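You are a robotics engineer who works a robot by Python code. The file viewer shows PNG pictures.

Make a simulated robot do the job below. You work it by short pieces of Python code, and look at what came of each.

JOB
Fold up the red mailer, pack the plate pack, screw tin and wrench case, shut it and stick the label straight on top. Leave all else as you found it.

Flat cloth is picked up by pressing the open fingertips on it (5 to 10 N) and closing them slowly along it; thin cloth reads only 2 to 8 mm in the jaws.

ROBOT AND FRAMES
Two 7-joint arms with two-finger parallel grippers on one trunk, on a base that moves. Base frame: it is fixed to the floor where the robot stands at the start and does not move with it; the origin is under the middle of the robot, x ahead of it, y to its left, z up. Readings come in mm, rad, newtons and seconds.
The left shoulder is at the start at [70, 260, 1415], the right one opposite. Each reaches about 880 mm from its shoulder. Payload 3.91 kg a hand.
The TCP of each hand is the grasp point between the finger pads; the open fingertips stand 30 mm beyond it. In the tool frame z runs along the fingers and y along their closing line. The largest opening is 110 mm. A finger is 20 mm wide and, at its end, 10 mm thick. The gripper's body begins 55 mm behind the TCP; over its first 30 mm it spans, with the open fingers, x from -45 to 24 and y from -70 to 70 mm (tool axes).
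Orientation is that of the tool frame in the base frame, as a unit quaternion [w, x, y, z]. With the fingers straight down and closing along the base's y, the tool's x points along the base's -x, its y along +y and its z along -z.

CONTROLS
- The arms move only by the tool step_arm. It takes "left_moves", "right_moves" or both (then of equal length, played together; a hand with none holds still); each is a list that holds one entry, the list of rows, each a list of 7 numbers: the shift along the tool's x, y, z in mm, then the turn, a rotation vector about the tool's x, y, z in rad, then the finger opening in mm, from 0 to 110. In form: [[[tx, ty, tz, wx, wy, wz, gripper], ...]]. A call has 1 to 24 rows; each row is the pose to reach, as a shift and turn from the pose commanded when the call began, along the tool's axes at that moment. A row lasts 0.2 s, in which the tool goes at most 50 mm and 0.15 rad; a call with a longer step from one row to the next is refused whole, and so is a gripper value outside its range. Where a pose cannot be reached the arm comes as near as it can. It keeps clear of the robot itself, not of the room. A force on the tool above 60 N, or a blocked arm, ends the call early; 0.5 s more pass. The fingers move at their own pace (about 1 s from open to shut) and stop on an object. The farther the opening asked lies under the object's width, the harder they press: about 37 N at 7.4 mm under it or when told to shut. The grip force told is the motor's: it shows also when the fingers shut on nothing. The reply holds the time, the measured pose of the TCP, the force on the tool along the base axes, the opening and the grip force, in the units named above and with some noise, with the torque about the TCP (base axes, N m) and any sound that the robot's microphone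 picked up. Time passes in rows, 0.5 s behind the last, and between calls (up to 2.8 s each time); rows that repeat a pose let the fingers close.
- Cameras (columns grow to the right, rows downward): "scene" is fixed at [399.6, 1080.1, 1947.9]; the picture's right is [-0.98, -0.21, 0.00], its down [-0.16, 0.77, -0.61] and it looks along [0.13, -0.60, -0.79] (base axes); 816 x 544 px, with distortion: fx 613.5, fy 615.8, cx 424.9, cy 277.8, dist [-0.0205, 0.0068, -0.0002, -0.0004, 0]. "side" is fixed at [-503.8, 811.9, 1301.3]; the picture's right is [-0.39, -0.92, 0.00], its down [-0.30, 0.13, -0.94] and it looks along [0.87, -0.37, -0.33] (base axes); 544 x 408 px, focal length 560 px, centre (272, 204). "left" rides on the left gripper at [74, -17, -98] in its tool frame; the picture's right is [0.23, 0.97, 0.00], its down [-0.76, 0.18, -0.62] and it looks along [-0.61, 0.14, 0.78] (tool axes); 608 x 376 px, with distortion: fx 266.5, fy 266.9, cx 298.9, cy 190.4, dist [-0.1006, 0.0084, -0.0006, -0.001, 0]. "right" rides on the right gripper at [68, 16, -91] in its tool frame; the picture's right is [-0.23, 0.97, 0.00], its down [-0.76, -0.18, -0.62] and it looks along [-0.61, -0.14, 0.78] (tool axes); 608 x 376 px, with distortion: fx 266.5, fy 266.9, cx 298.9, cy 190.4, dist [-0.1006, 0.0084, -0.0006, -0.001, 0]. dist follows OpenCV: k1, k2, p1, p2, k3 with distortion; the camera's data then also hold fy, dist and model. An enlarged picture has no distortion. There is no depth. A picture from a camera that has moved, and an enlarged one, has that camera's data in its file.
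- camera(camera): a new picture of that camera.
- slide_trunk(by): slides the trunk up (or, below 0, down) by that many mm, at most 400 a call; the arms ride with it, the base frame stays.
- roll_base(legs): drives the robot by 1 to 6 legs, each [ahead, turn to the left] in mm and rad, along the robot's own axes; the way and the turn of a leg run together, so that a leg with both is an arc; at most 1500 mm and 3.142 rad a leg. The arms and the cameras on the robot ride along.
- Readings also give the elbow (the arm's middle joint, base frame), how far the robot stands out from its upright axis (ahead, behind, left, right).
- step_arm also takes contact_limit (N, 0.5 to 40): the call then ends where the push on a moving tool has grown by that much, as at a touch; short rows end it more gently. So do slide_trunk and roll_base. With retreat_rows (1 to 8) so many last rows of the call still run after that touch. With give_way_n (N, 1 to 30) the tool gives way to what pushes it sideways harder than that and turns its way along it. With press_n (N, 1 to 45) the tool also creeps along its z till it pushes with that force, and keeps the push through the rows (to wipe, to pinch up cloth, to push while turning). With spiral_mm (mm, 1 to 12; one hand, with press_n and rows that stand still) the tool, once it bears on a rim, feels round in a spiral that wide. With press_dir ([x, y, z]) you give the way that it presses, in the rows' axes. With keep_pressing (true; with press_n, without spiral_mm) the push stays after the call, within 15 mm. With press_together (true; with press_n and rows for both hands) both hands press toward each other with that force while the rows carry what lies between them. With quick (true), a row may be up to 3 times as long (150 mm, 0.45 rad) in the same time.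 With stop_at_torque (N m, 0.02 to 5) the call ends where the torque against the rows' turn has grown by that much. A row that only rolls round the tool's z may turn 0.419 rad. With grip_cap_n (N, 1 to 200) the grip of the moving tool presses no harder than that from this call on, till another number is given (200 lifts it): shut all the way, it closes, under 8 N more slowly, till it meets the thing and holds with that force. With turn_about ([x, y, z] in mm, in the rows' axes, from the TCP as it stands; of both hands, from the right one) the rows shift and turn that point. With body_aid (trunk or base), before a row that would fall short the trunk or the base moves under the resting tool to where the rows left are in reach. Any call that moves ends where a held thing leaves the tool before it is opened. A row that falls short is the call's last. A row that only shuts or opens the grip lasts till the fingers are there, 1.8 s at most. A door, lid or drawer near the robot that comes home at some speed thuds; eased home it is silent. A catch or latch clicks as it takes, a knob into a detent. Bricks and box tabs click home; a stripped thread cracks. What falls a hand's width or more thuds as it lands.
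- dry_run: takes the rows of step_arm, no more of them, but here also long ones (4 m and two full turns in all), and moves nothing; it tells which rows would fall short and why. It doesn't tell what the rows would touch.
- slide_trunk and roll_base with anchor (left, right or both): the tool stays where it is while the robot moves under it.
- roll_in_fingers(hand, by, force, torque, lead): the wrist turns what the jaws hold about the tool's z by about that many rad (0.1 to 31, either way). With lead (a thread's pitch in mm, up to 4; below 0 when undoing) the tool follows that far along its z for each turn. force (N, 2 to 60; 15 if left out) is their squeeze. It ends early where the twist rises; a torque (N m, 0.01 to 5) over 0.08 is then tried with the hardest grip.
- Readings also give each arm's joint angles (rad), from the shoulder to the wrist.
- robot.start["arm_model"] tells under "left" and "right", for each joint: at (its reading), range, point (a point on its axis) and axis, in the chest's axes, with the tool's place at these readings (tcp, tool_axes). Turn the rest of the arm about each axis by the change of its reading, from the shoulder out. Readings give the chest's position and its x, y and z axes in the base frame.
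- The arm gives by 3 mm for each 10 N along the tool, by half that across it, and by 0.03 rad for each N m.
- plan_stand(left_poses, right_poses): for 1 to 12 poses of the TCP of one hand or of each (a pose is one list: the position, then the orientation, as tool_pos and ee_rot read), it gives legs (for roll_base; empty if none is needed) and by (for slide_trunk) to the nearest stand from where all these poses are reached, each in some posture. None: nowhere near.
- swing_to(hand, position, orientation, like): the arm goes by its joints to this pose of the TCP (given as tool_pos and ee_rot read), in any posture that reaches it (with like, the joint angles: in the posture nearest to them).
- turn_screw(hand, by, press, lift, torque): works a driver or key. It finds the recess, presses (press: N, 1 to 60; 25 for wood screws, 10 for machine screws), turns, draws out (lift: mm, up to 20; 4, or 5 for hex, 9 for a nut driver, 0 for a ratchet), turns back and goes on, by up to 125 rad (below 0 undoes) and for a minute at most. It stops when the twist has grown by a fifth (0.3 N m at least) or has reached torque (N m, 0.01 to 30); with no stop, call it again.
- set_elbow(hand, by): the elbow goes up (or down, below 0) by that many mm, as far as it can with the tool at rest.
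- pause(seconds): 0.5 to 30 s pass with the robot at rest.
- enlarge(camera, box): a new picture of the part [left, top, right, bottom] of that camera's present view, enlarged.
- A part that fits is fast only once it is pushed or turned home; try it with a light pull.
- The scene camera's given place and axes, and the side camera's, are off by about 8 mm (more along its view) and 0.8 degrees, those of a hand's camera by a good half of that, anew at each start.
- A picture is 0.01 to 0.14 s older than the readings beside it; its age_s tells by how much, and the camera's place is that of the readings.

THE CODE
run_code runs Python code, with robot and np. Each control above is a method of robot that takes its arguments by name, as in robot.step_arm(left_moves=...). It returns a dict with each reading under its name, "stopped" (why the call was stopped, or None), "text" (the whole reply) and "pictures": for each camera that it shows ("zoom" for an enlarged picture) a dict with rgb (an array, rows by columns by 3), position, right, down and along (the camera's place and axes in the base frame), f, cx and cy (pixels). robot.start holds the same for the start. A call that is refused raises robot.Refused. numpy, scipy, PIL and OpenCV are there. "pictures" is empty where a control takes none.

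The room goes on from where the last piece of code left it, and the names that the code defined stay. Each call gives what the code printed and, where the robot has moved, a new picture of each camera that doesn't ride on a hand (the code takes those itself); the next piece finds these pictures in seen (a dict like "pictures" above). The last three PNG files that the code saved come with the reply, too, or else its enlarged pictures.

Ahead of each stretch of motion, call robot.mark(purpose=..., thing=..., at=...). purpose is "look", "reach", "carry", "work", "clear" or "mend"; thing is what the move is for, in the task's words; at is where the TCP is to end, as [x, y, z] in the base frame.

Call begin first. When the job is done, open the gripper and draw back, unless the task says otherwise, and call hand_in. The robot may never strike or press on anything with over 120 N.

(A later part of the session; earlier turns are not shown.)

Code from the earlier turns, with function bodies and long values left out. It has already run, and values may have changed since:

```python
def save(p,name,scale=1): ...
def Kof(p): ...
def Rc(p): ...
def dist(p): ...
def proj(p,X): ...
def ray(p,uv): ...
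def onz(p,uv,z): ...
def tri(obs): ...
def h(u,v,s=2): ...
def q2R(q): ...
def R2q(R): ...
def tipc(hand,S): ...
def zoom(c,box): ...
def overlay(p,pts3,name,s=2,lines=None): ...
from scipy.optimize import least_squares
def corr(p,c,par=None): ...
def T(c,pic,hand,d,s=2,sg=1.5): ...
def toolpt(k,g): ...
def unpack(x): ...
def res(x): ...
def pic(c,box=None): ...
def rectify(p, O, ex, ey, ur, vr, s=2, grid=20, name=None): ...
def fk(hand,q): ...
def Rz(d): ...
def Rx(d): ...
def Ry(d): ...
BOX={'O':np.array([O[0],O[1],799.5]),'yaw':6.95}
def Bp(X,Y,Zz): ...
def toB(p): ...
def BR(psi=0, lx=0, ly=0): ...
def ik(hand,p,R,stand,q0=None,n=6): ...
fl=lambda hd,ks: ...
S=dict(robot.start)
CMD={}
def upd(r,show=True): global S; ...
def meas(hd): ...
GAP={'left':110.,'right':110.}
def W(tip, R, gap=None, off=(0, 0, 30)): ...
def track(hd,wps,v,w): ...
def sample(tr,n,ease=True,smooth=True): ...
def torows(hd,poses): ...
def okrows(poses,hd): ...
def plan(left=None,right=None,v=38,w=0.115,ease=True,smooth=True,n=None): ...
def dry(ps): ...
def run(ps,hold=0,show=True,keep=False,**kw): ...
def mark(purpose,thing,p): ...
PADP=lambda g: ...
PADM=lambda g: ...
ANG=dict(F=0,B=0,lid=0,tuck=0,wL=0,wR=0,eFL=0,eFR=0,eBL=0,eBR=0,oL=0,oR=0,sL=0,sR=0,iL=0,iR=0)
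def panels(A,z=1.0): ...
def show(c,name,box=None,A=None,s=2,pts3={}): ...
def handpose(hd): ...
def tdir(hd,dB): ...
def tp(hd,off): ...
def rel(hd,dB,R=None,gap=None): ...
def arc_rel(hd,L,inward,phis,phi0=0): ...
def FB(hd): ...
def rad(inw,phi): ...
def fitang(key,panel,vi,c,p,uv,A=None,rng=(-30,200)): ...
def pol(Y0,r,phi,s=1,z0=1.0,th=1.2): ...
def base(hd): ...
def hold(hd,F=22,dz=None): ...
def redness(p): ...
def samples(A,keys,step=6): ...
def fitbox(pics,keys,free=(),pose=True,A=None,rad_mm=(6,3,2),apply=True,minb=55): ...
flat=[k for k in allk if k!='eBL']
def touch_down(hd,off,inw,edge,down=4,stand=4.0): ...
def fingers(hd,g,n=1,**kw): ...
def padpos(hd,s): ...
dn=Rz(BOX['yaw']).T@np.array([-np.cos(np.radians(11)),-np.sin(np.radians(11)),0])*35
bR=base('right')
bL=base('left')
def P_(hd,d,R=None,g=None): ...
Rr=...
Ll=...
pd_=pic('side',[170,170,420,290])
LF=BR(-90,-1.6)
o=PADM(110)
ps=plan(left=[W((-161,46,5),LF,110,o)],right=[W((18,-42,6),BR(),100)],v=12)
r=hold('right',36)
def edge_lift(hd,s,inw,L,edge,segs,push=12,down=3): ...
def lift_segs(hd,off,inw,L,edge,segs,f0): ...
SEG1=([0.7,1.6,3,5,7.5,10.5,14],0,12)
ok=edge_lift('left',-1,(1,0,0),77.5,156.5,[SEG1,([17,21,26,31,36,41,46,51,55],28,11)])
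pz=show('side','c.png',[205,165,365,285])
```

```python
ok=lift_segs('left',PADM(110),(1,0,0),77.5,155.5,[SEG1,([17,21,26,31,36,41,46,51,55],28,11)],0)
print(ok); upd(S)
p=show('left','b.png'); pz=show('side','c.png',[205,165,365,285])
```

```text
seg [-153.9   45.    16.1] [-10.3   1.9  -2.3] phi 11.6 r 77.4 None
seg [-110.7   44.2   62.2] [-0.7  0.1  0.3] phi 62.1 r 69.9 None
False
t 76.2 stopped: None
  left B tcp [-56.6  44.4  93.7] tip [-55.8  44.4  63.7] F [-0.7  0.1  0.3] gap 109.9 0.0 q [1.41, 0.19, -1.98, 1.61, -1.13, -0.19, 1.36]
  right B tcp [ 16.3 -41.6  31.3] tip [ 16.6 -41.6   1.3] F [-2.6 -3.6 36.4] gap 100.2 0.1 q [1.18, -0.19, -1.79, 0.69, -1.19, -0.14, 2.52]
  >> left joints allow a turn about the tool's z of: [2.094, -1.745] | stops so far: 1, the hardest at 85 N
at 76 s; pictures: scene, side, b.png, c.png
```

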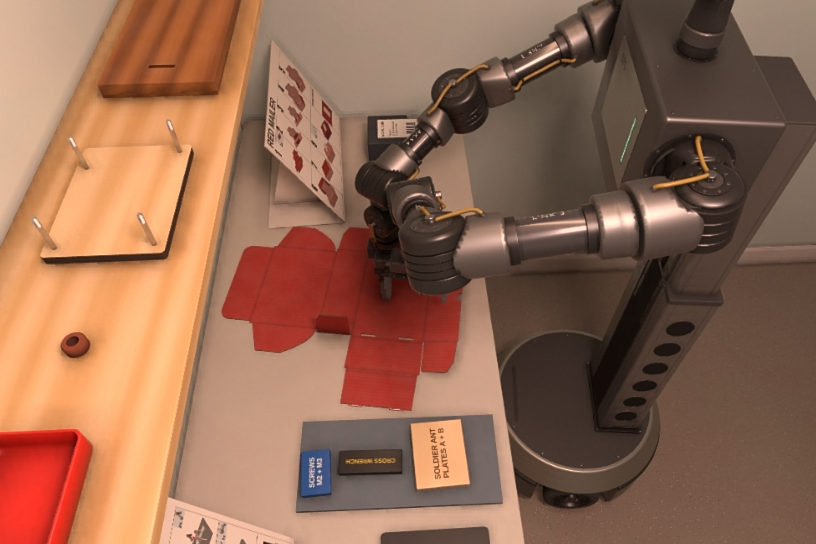

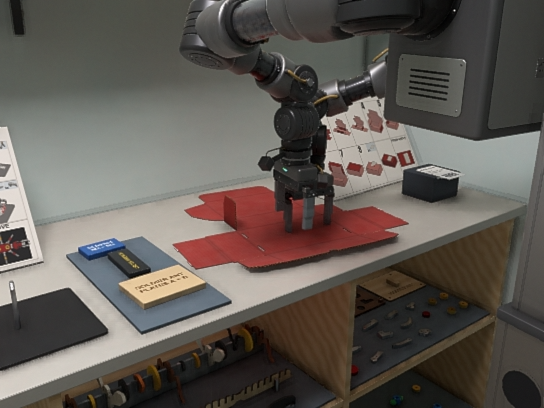

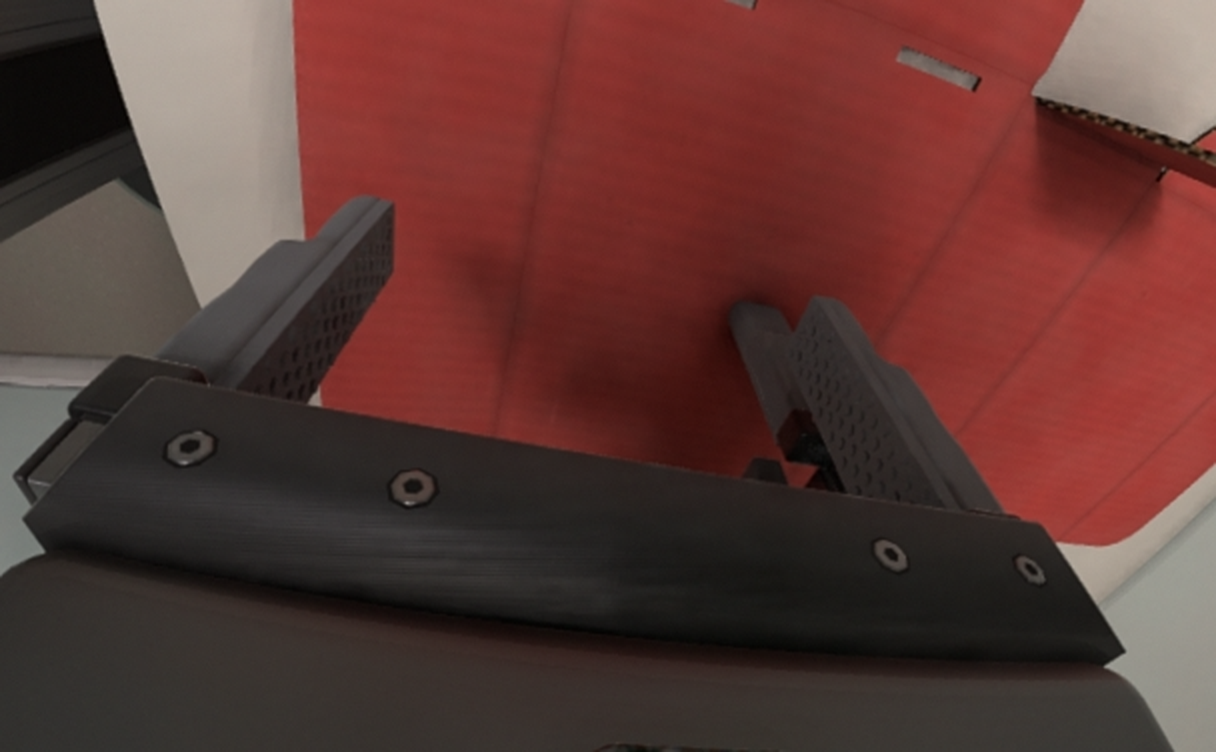

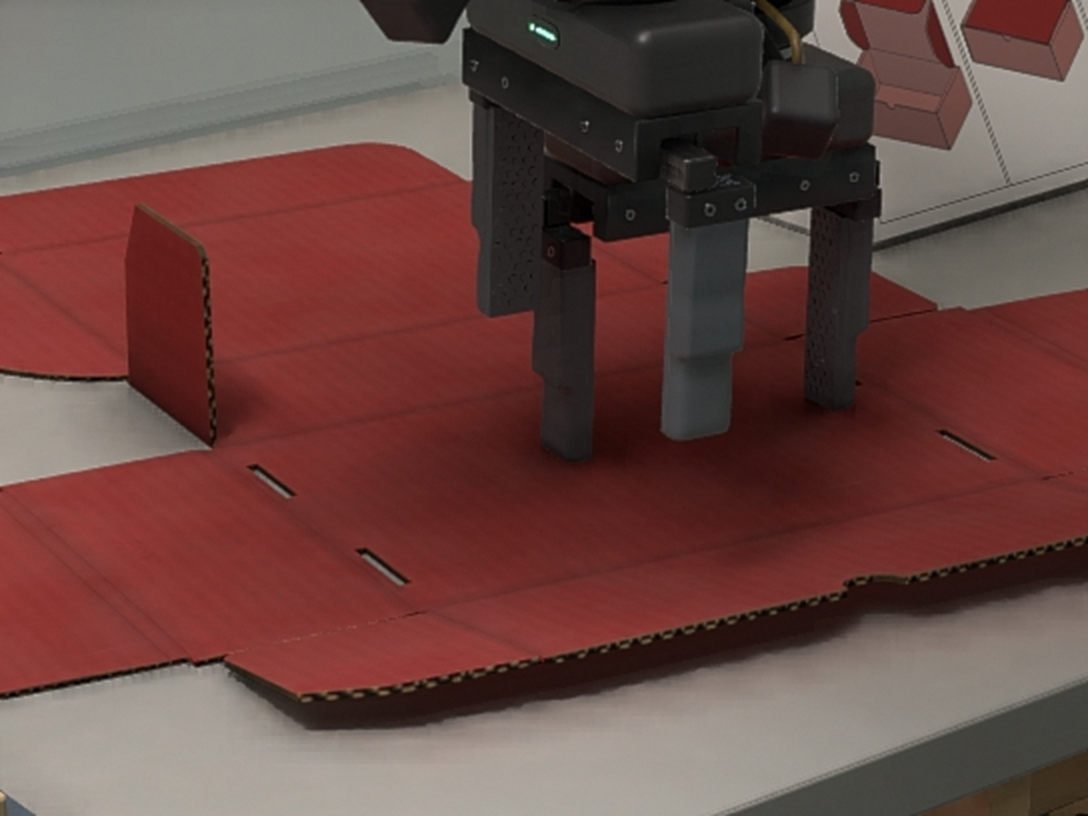

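```python
pzs=pic('scene',[215,190,485,420])
fitbox([pzs,pic('side',[170,170,420,290]),pic('right')],[k for k in flat if k not in('F','eFL','eFR')],rad_mm=(4,2))
print(fitang('F','eFL',3,'side',pz,h(301,695)))
ANG['F']=fitang('F','eFL',3,'side',pz,h(301,695))[0]
overlay(pz,{},'c.png',2,list(panels(ANG).values()))
g=50; o=PADM(g); LS=BR(-90,-25)
f=np.radians(ANG['F']); ex,ez=-79-77.5*np.cos(f),77.5*np.sin(f); print(ex,ez)
z0=6.5; x0=ex+(ez-z0)*np.tan(np.radians(25))
ps=plan(left=[W((-150,80,50),BR(-90,-14),g,o),W((x0-12,98,22),LS,g,o),W((x0-5,100,z0),LS,g,o)],v=26)
dry({'left':ps['left']+[W((-79-60*np.cos(np.radians(f)),100,2+60*np.sin(np.radians(f))),BR(-90,l),g,o) for f,l in((50,-25),(80,-10),(110,0),(140,0),(170,0))]})
```

```text
fit dX 1.1 dY 0.2 dyaw -0.21 {} n [233, 218, 33] mad 0.52
(np.float64(10.75), np.float64(2.9336332867870047))
-155.13990582372702 14.455612790676934
dry(11 rows): every row is in reach
at 76 s; pictures: scene, side, c.png
```

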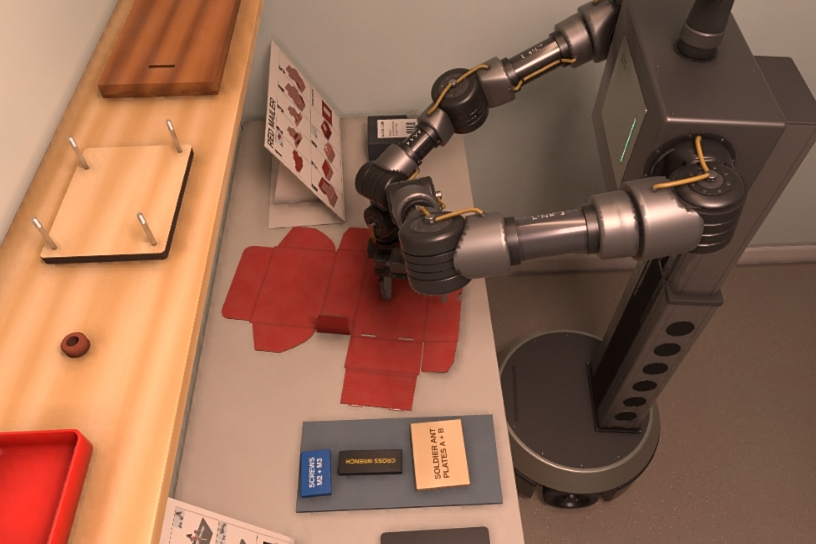

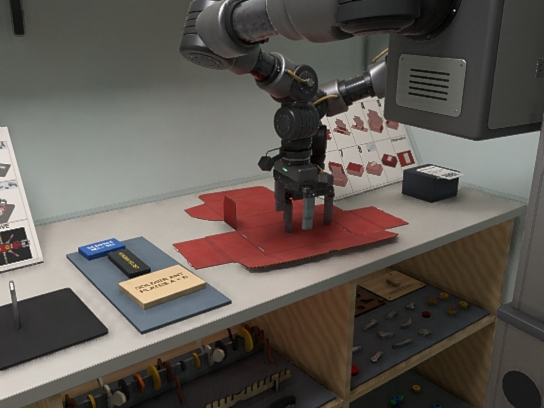

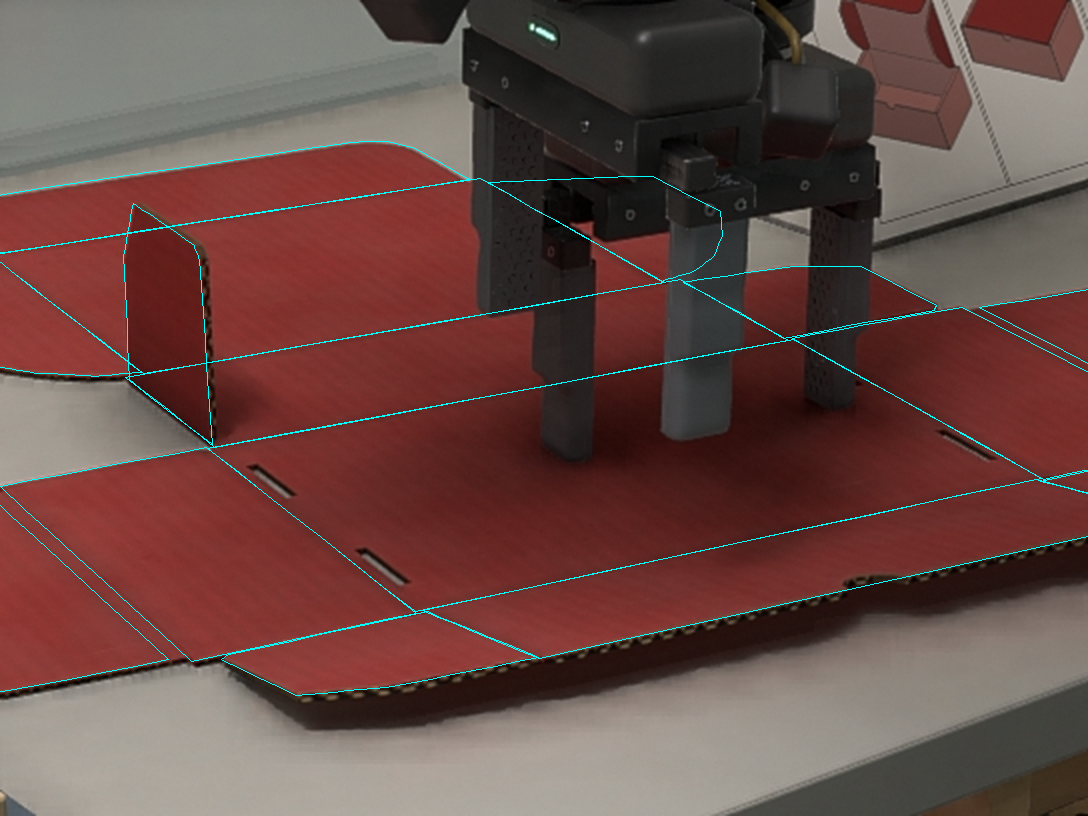

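```python
LS=BR(-90,-28); z0=7.5; x0=ex+(ez-z0)*np.tan(np.radians(28))
ps=plan(left=[W((-150,80,50),BR(-90,-15),g,o),W((x0-13,98,22),LS,g,o),W((x0-5,100,z0),LS,g,o)],v=26)
mark('reach','red mailer',ps['left'][-1][0])
r=run(ps,hold=1); print(tp('left',o),x0)
p=show('left','b.png',[150,40,330,180],A=ANG); pz=show('side','c.png',[245,225,335,292])
```

```text
t 78.7 stopped: None
  left B tcp [-144.8  102.    44.5] tip [-130.6  102.1   18.1] F [-0.2 -0.2 -0.8] gap 50.2 0.0 q [1.23, 0.3, -2.21, 2.03, -1.06, -1.09, 1.64]
  right B tcp [ 15.4 -41.7  31.3] tip [ 15.6 -41.7   1.3] F [-2.5 -3.6 36.6] gap 100.2 0.1 q [1.18, -0.19, -1.79, 0.68, -1.19, -0.14, 2.52]
  >> left joints allow a turn about the tool's z of: [4.712, -4.887] | stops so far: 1, the hardest at 85 N
[-152.6  102.1    6.2] -151.44154089993887
at 79 s; pictures: scene, side, b.png, c.png
```

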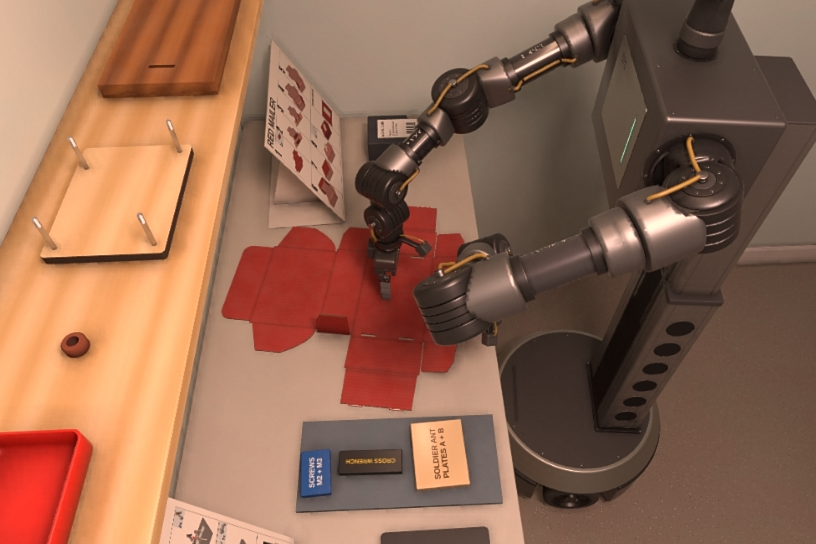

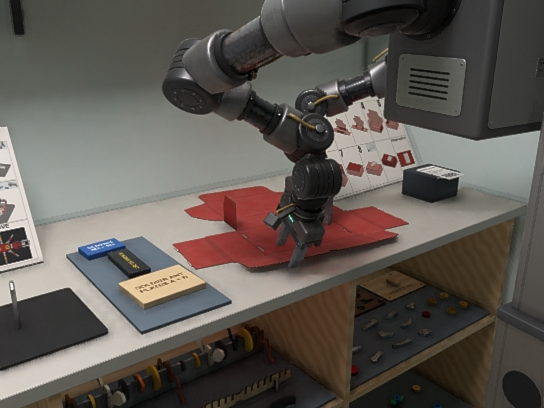

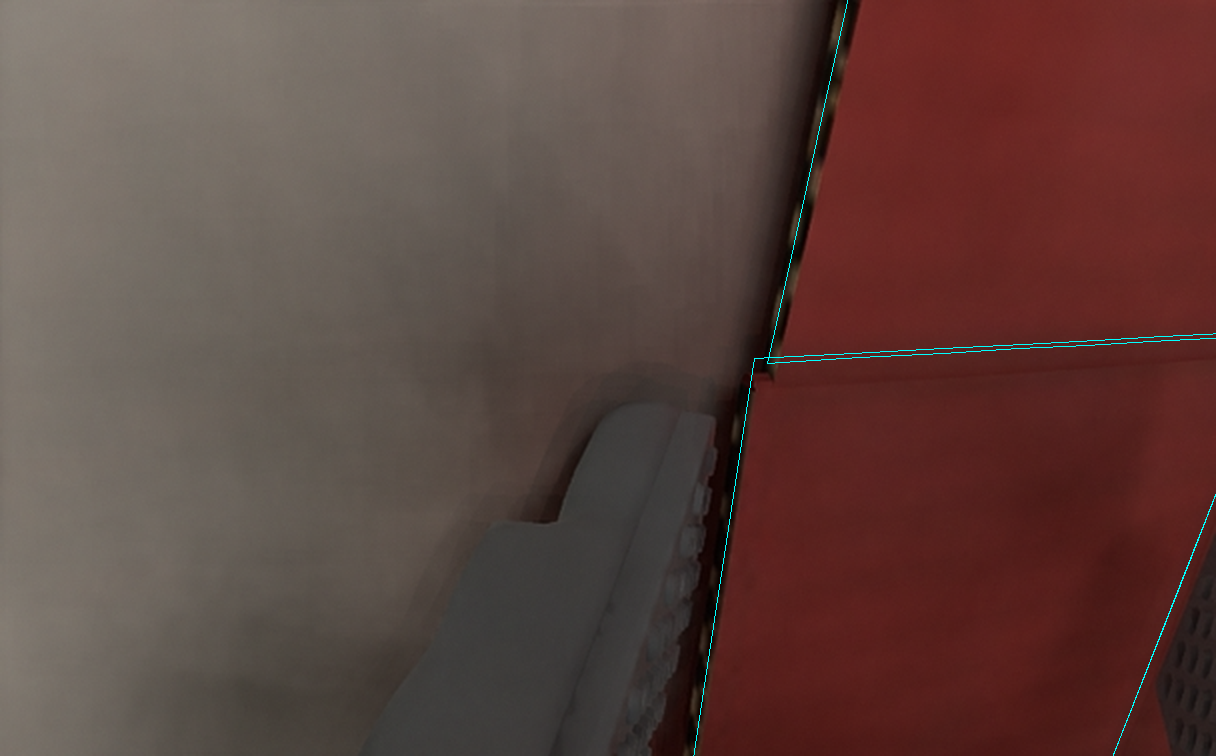

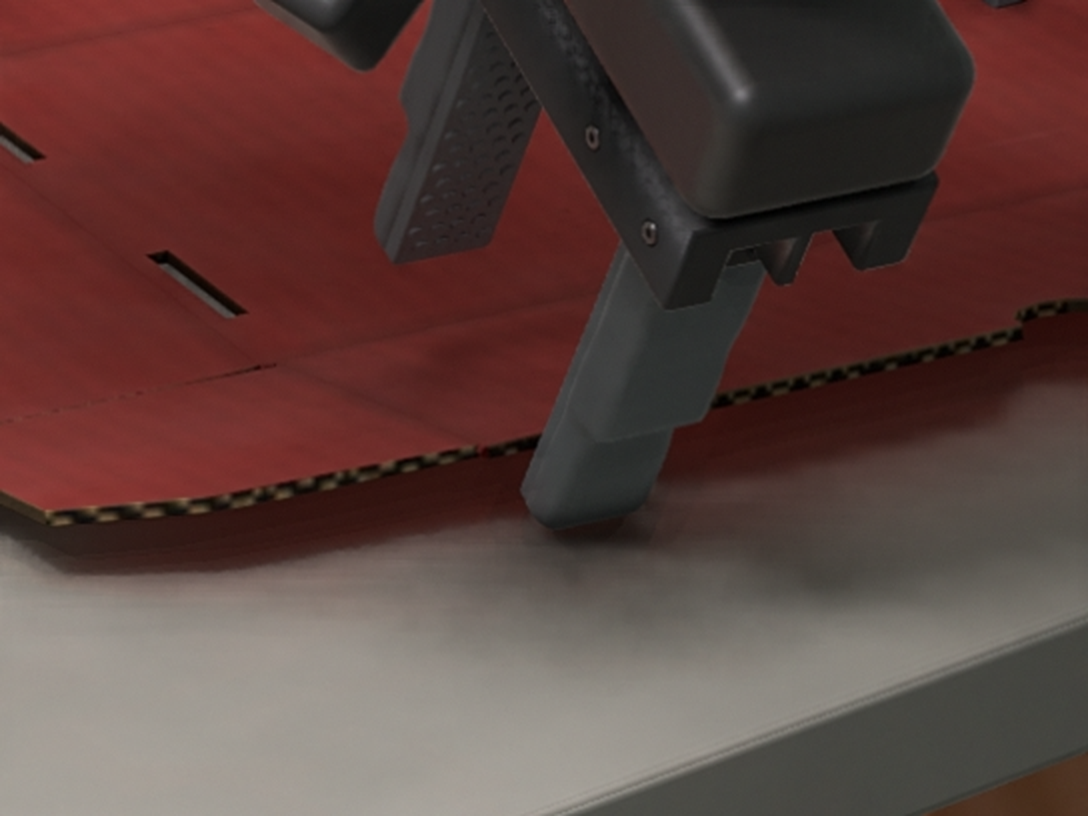

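```python
def scoop_pt(L,phi,lam,s):
    f,l=np.radians(phi),np.radians(lam); return L*np.cos(f)-s*np.sin(l),L*np.sin(f)-s*np.cos(l)
wp=[]
for phi,lam,s in((12,28,10.5),(20,28,12),(30,28,14),(45,28,17),(60,24,19),(78,12,19.5)):
    u,z=scoop_pt(77,phi,lam,s); wp.append(W((-79-u,101,z),BR(-90,-lam),g,o))
ps=plan(left=wp,v=8,w=0.06)
mark('work','red mailer',ps['left'][-1][0])
r=run(ps,keep=True); print(tp('left',o),len(ps['left']))
pz=show('side','c.png',[205,165,365,285])
```

```text
t 81.5 stopped: None
  left B tcp [-74.3  99.1  90.7] tip [-68.3  99.   61.3] F [-3.   0.8 -1.9] gap 50.7 1.6 q [1.38, 0.37, -1.98, 1.85, -1.11, -0.5, 1.37]
  right B tcp [ 15.4 -41.7  31.3] tip [ 15.7 -41.7   1.3] F [-0.4 -3.1 36.6] gap 100.2 0.1 q [1.18, -0.19, -1.79, 0.69, -1.19, -0.14, 2.52]
  >> left joints allow a turn about the tool's z of: [4.538, -1.745] | stops so far: 1, the hardest at 85 N
[-92.7  99.1  56.3] 12
at 82 s; pictures: scene, side, c.png
```

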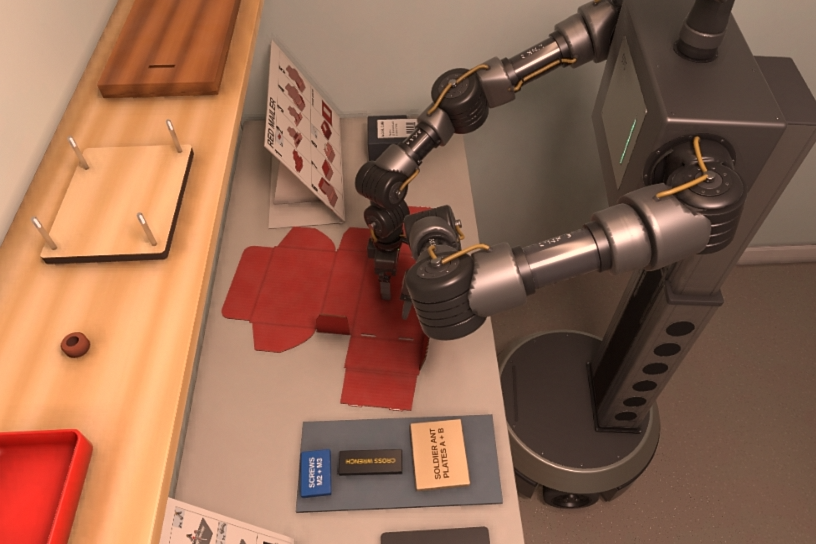

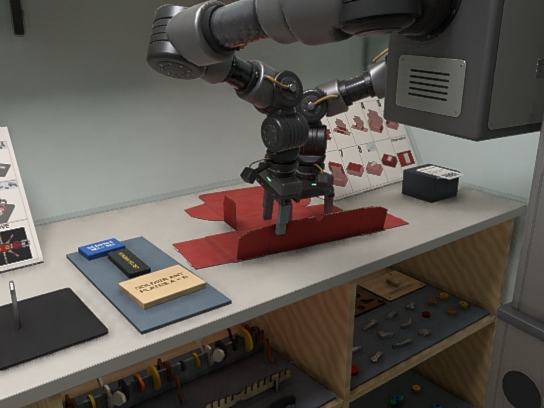

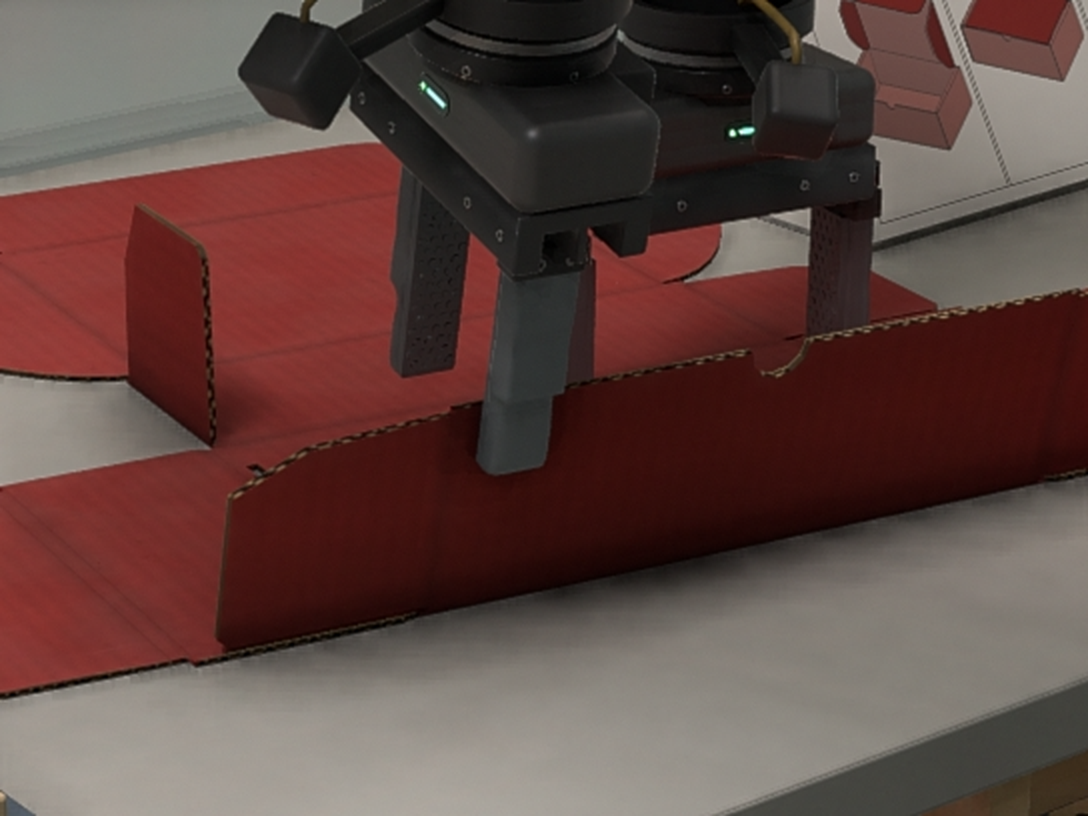

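```python
wp=[]
for phi,lam in((95,4),(115,0),(135,0),(155,0),(172.5,0)):
    x,z=pol(-79,58,phi,-1); wp.append(W((x,101,z),BR(-90,-lam),g,o))
ps=plan(left=wp,v=16,w=0.1)
mark('work','red mailer',ps['left'][-1][0])
r=run(ps,keep=True,hold=1); print(tp('left',o),len(ps['left']))
pz=show('side','c.png',[205,185,325,275],A=dict(ANG,F=171))
```

```text
t 83.6 stopped: None
  left B tcp [ -0.4 100.7  49.5] tip [ -1.6 100.8  19.5] F [-4.4  2.  23.8] gap 51.1 2.5 q [1.34, 0.21, -2.0, 1.22, -1.08, -0.02, 0.99]
  right B tcp [ 15.3 -41.7  31.3] tip [ 15.7 -41.7   1.3] F [-0.7 -2.3 41.9] gap 100.2 0.1 q [1.18, -0.2, -1.79, 0.68, -1.19, -0.14, 2.52]
  >> left joints allow a turn about the tool's z of: [4.189, -2.269] | stops so far: 1, the hardest at 85 N
[-26.5 100.9  20.5] 7
at 84 s; pictures: scene, side, c.png
```

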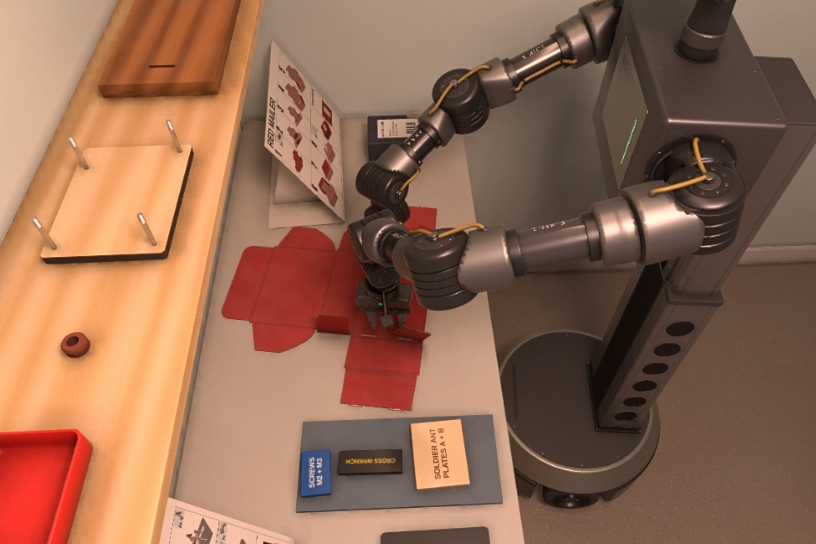

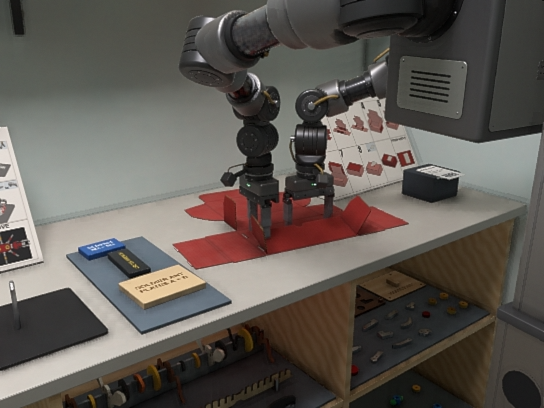

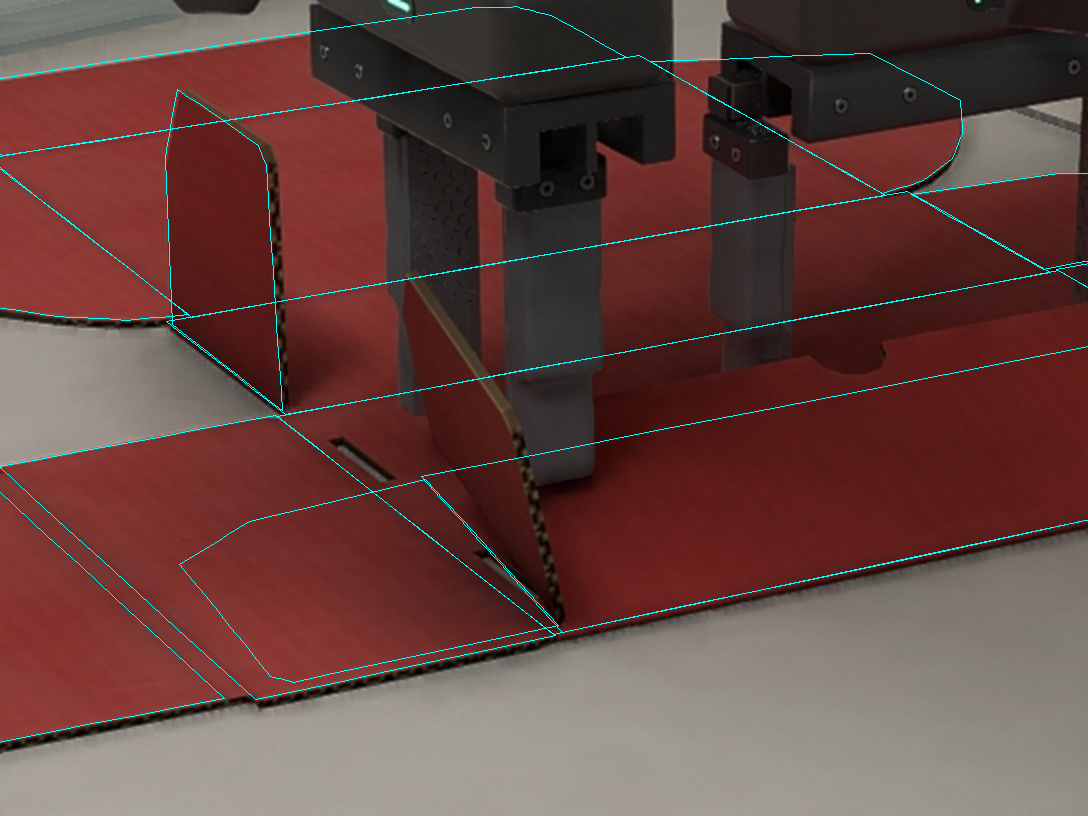

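```python
wp=[]
for phi in(155,135,115,95):
    x,z=pol(-79,58,phi,-1); wp.append(W((x,101,z),BR(-90),g,o))
wp.append(W((-106,103,44),BR(-90),g,o))
ps=plan(left=wp,v=20,w=0.1)
mark('work','red mailer',ps['left'][-1][0])
r=run(ps); print(tp('left',o))
pz=show('side','c.png',[205,175,405,295]); p=show('left','b.png')
```

```text
t 85.6 stopped: None
  left B tcp [-83.8 102.1  76.2] tip [-83.9 102.1  46.2] F [ 0.1 -0.8  0. ] gap 50.1 0.1 q [1.36, 0.35, -1.96, 1.7, -1.13, -0.25, 1.27]
  right B tcp [ 15.5 -41.7  31.3] tip [ 15.7 -41.8   1.3] F [-2.7 -5.9 36.8] gap 100.2 0.0 q [1.18, -0.2, -1.79, 0.68, -1.19, -0.14, 2.52]
  >> left joints allow a turn about the tool's z of: [4.363, -1.745] | stops so far: 1, the hardest at 85 N
[-108.9  102.1   46.3]
at 86 s; pictures: scene, side, c.png, b.png
```

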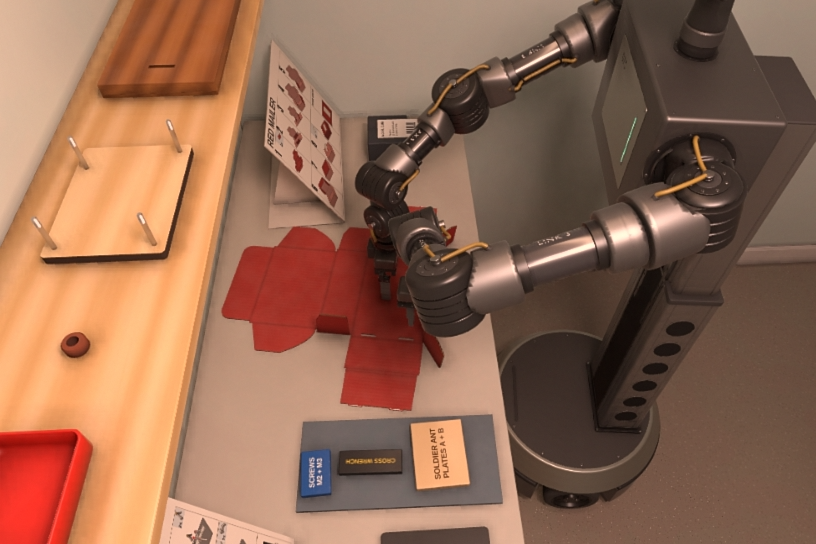

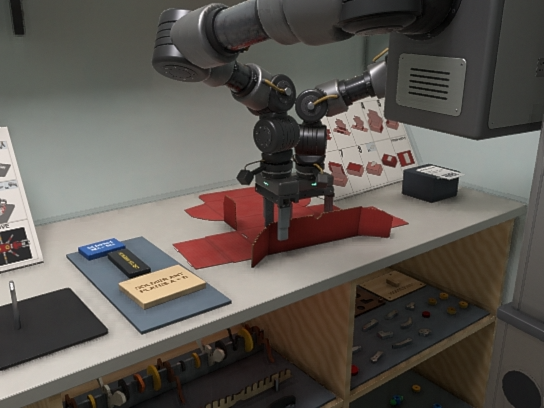

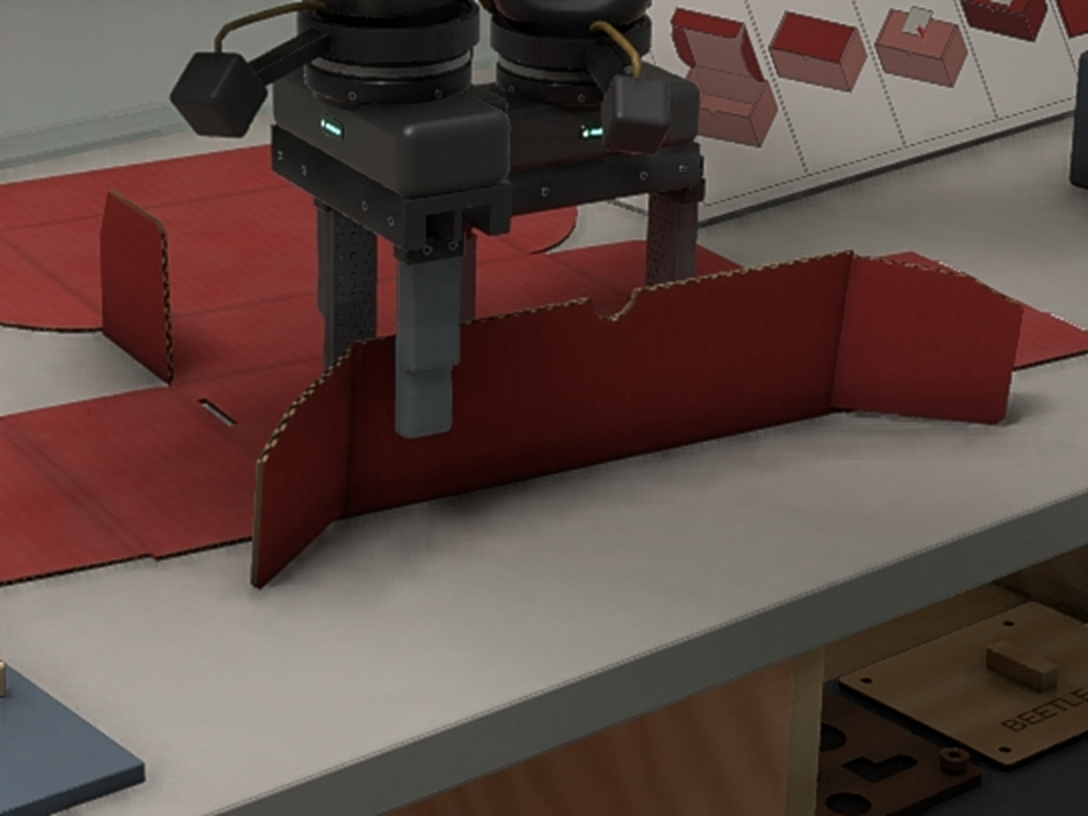

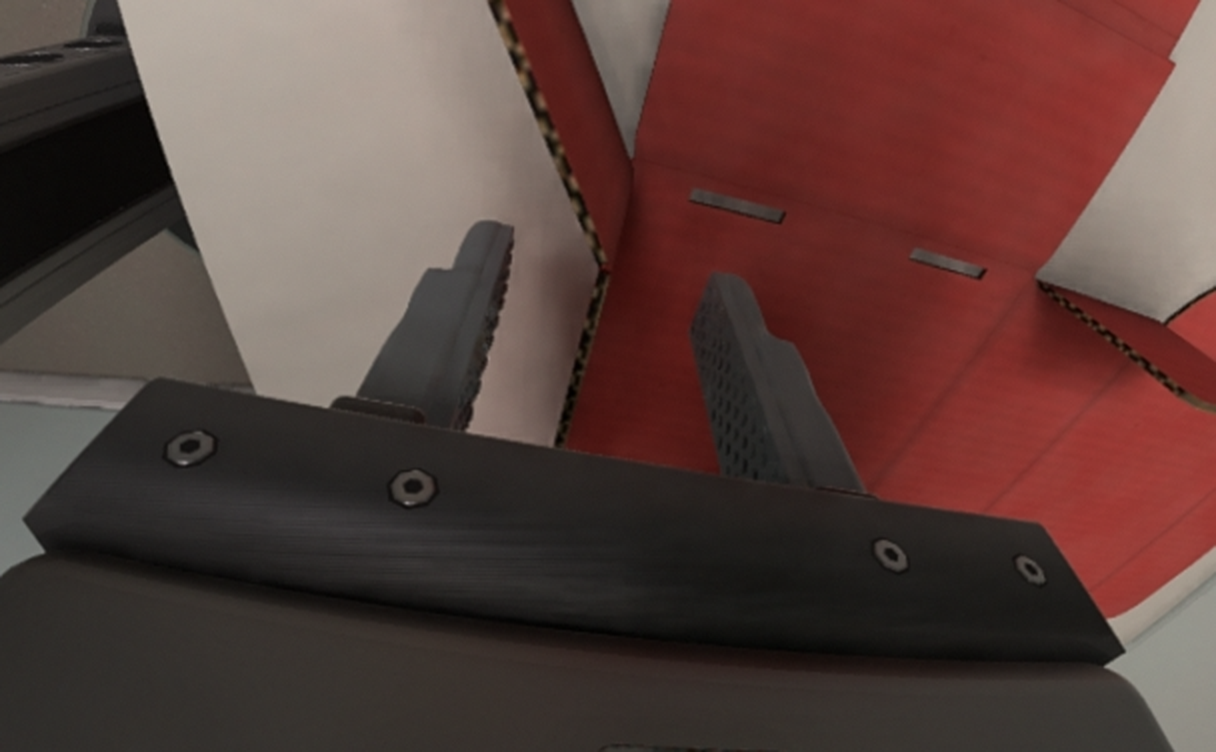

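```python
def fitpts(obs,free,pose=False,apply=True,z=1.0):
    A=dict(ANG); O0=BOX['O'].copy(); y0=BOX['yaw']
    def setx(x):
        for f,v in zip(free,x): A[f]=v
        if pose: BOX['O']=O0+Rz(y0)@np.array([x[-3],x[-2],0]); BOX['yaw']=y0+x[-1]
    def f(x):
        setx(x); P=panels(A,z); return np.concatenate([(proj(p,P[k][i])[0]-uv)*np.linalg.norm(P[k][i]-p['position'])/p['f'] for p,k,i,uv in obs])
    so=least_squares(f,[A[k] for k in free]+[0,0,0]*pose,loss='soft_l1'); setx(so.x)
    print({k:round(float(A[k]),1) for k in free},so.x[-3:] if pose else '','res mm',so.fun)
    if apply: ANG.update(A)
    else: BOX['O']=O0;BOX['yaw']=y0
ANG.update(F=85,eFL=-30,eFR=-30)
fitpts([(pz,'F',2,h(354,343)),(pz,'F',1,h(851,252)),(p,'F',2,h(604,268)),(pz,'eFL',3,h(260,462)),(pz,'eFL',2,h(256,585)),(pz,'eFR',3,h(1021,303)),(pz,'eFR',2,h(1007,418))],['F','eFL','eFR'])
overlay(pz,{},'c.png',2,list(panels(ANG).values()))
```

```text
{'F': 83.2, 'eFL': -36.7, 'eFR': -35.1}  res mm [-1.8 -0.1  0.4 -1.  -0.4 -0.1  0.6 -0.2 -0.4 -0.3 -0.   1.4 -2.1 -0.8]
at 86 s; pictures: c.png
```

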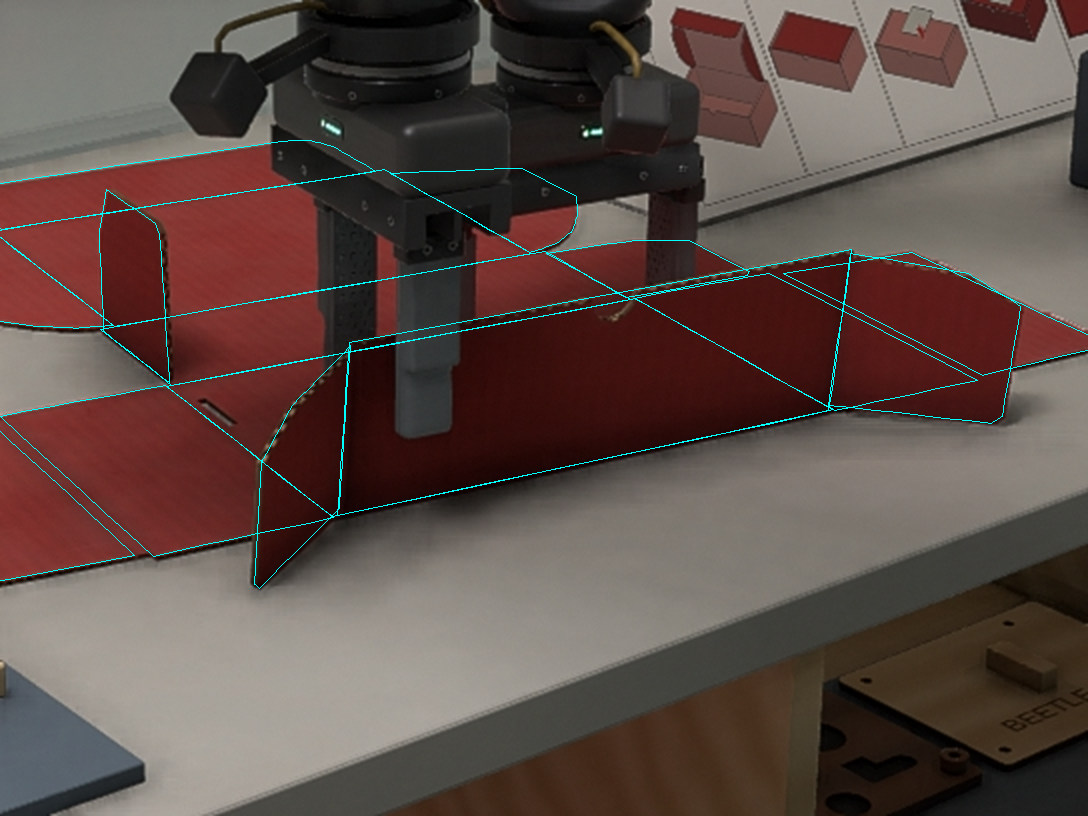

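```python
def earc(e,r,sx=-1,sy=1,hx=5,hy=10,extra=0,H=None):
    # centre of a finger (half sizes hx,hy) that holds the ear at angle e; sx: wall side, sy: box side
    f=np.radians(e); d=np.array([-sx*np.sin(f),sy*np.cos(f)]); n=np.array([-sx*np.cos(f),-sy*np.sin(f)])
    return (np.array([79*sx,120*sy]) if H is None else np.array(H))+r*d-n*(hx*abs(n[0])+hy*abs(n[1])+1+extra)
oc=(0,-(g/2+5),30); LV=BR(-90)
wp=[W((-124,125,28),LV,g,oc),W((*earc(-37,46,extra=9),15),LV,g,oc)]
for e in(-15,15,45,75,105,135,160): wp.append(W((*earc(e,46),14),LV,g,oc))
wp.append(W((-71,76,14),LV,g,oc))
ps=plan(left=wp,v=18); d=dry(ps)
if 'every' in d['text']:
    mark('work','red mailer',ps['left'][-1][0])
    r=run(ps,keep=True); print(tp('left',oc))
    pz=show('side','c.png',[205,175,405,295]); p=show('left','b.png')
```

```text
dry(14 rows): every row is in reach
t 88.9 stopped: None
  left B tcp [-36.9  75.   44.4] tip [-36.9  75.   14.4] F [7.  0.9 0. ] gap 49.5 0.1 q [1.31, 0.23, -1.97, 1.41, -1.08, -0.18, 1.13]
  right B tcp [ 15.5 -41.7  31.3] tip [ 15.6 -41.7   1.3] F [-2.9 -4.3 35.6] gap 100.2 0.1 q [1.18, -0.19, -1.78, 0.69, -1.19, -0.14, 2.52]
  >> left joints allow a turn about the tool's z of: [2.618, -2.094] | stops so far: 1, the hardest at 85 N
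[-66.9  75.   14.4]
at 89 s; pictures: scene, side, c.png, b.png
```

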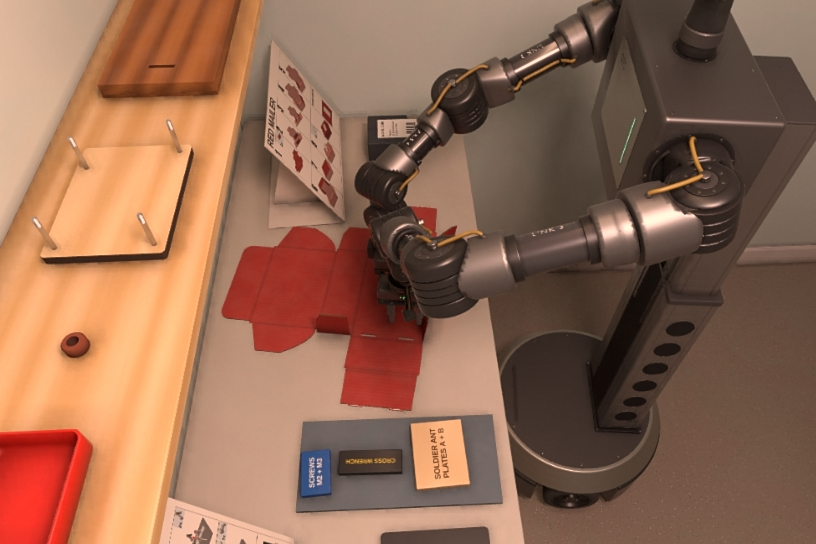

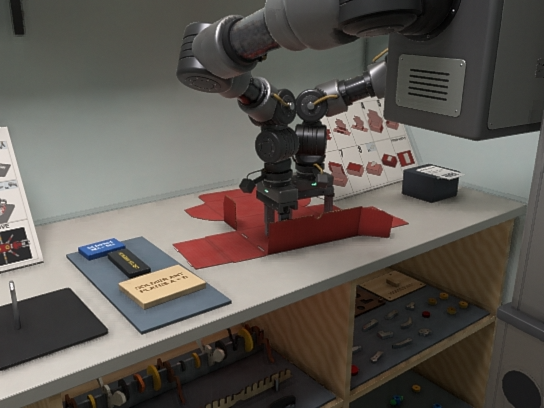

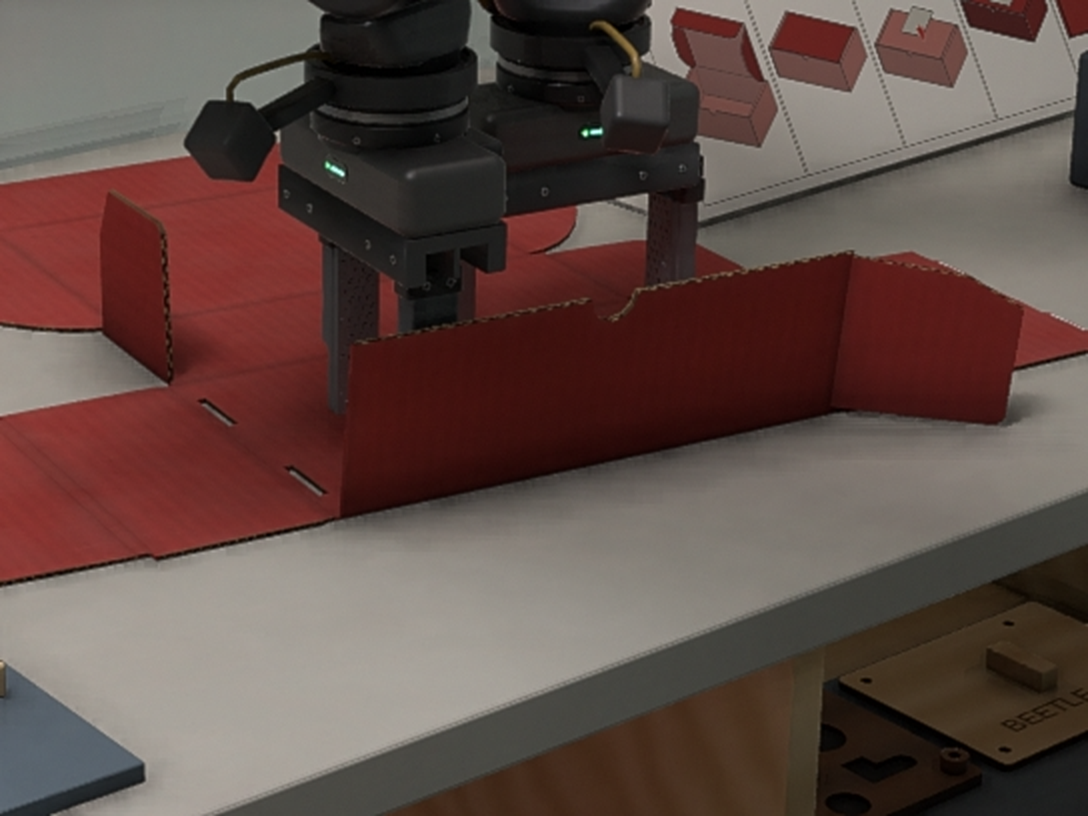

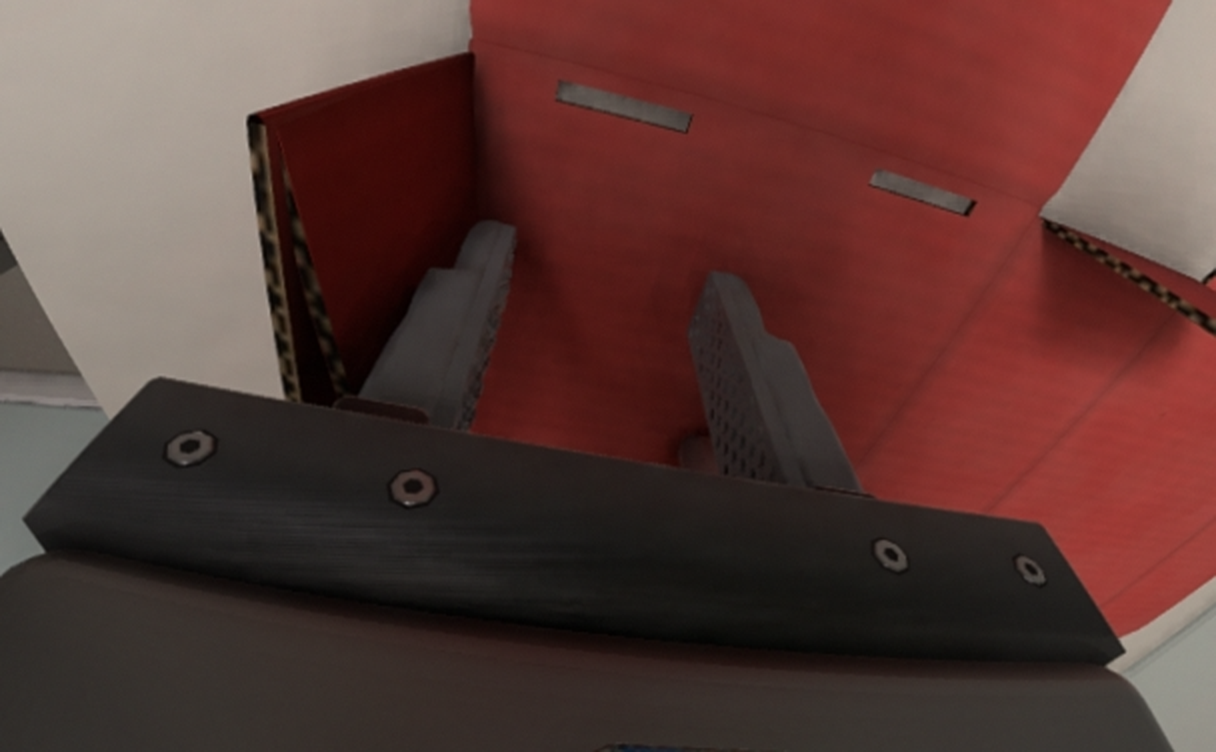

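```python
cb,ct=toB([789.2,74.5,805.4]),toB([929,124.8,1066.2]); print(cb,ct)
E=np.linspace(cb,ct,200)
for th in(0,10,20,30,40,50,60):
    Wg=np.array([toB(q) for q in panels(dict(ANG,B=th))['wR']]); Wg=np.concatenate([np.linspace(Wg[i],Wg[i+1],20) for i in range(len(Wg)-1)])
    print(th,np.linalg.norm(E[:,None]-Wg[None],axis=2).min().round(1),end='; ')
wp=[W((*earc(145,46),16),LV,g,oc),W((*earc(112,46),40),LV,g,oc),W((*earc(90,50,extra=6),86),LV,g,oc)]
PV=(0,0,20)
wp+=[W((70,126,104),BR(-45,-3),30),W((134,120,86),BR(0,-6),30),W((136,120,57),BR(0,-6),30,PV)]
ps=plan(left=wp)
def swingpose(th,lean,a=57,b=57,gap=0):
    t=np.radians(th); return W((79+a*np.cos(t)-b*np.sin(t),120,1+a*np.sin(t)+b*np.cos(t)),BR(0,lean),gap,PV)
sw=[swingpose(t,l) for t,l in((12,-15),(25,-22),(45,-19),(70,-12),(94,-6))]
dry({'left':ps['left']+sw})
```

```text
[ 154.3 -208.3    5. ] [ 298.  -170.6  265.8]
0 57.2; 10 47.9; 20 35.7; 30 20.0; 40 10.7; 50 26.1; 60 60.4; dry(23 rows): every row is in reach
at 89 s; pictures: scene, side
```

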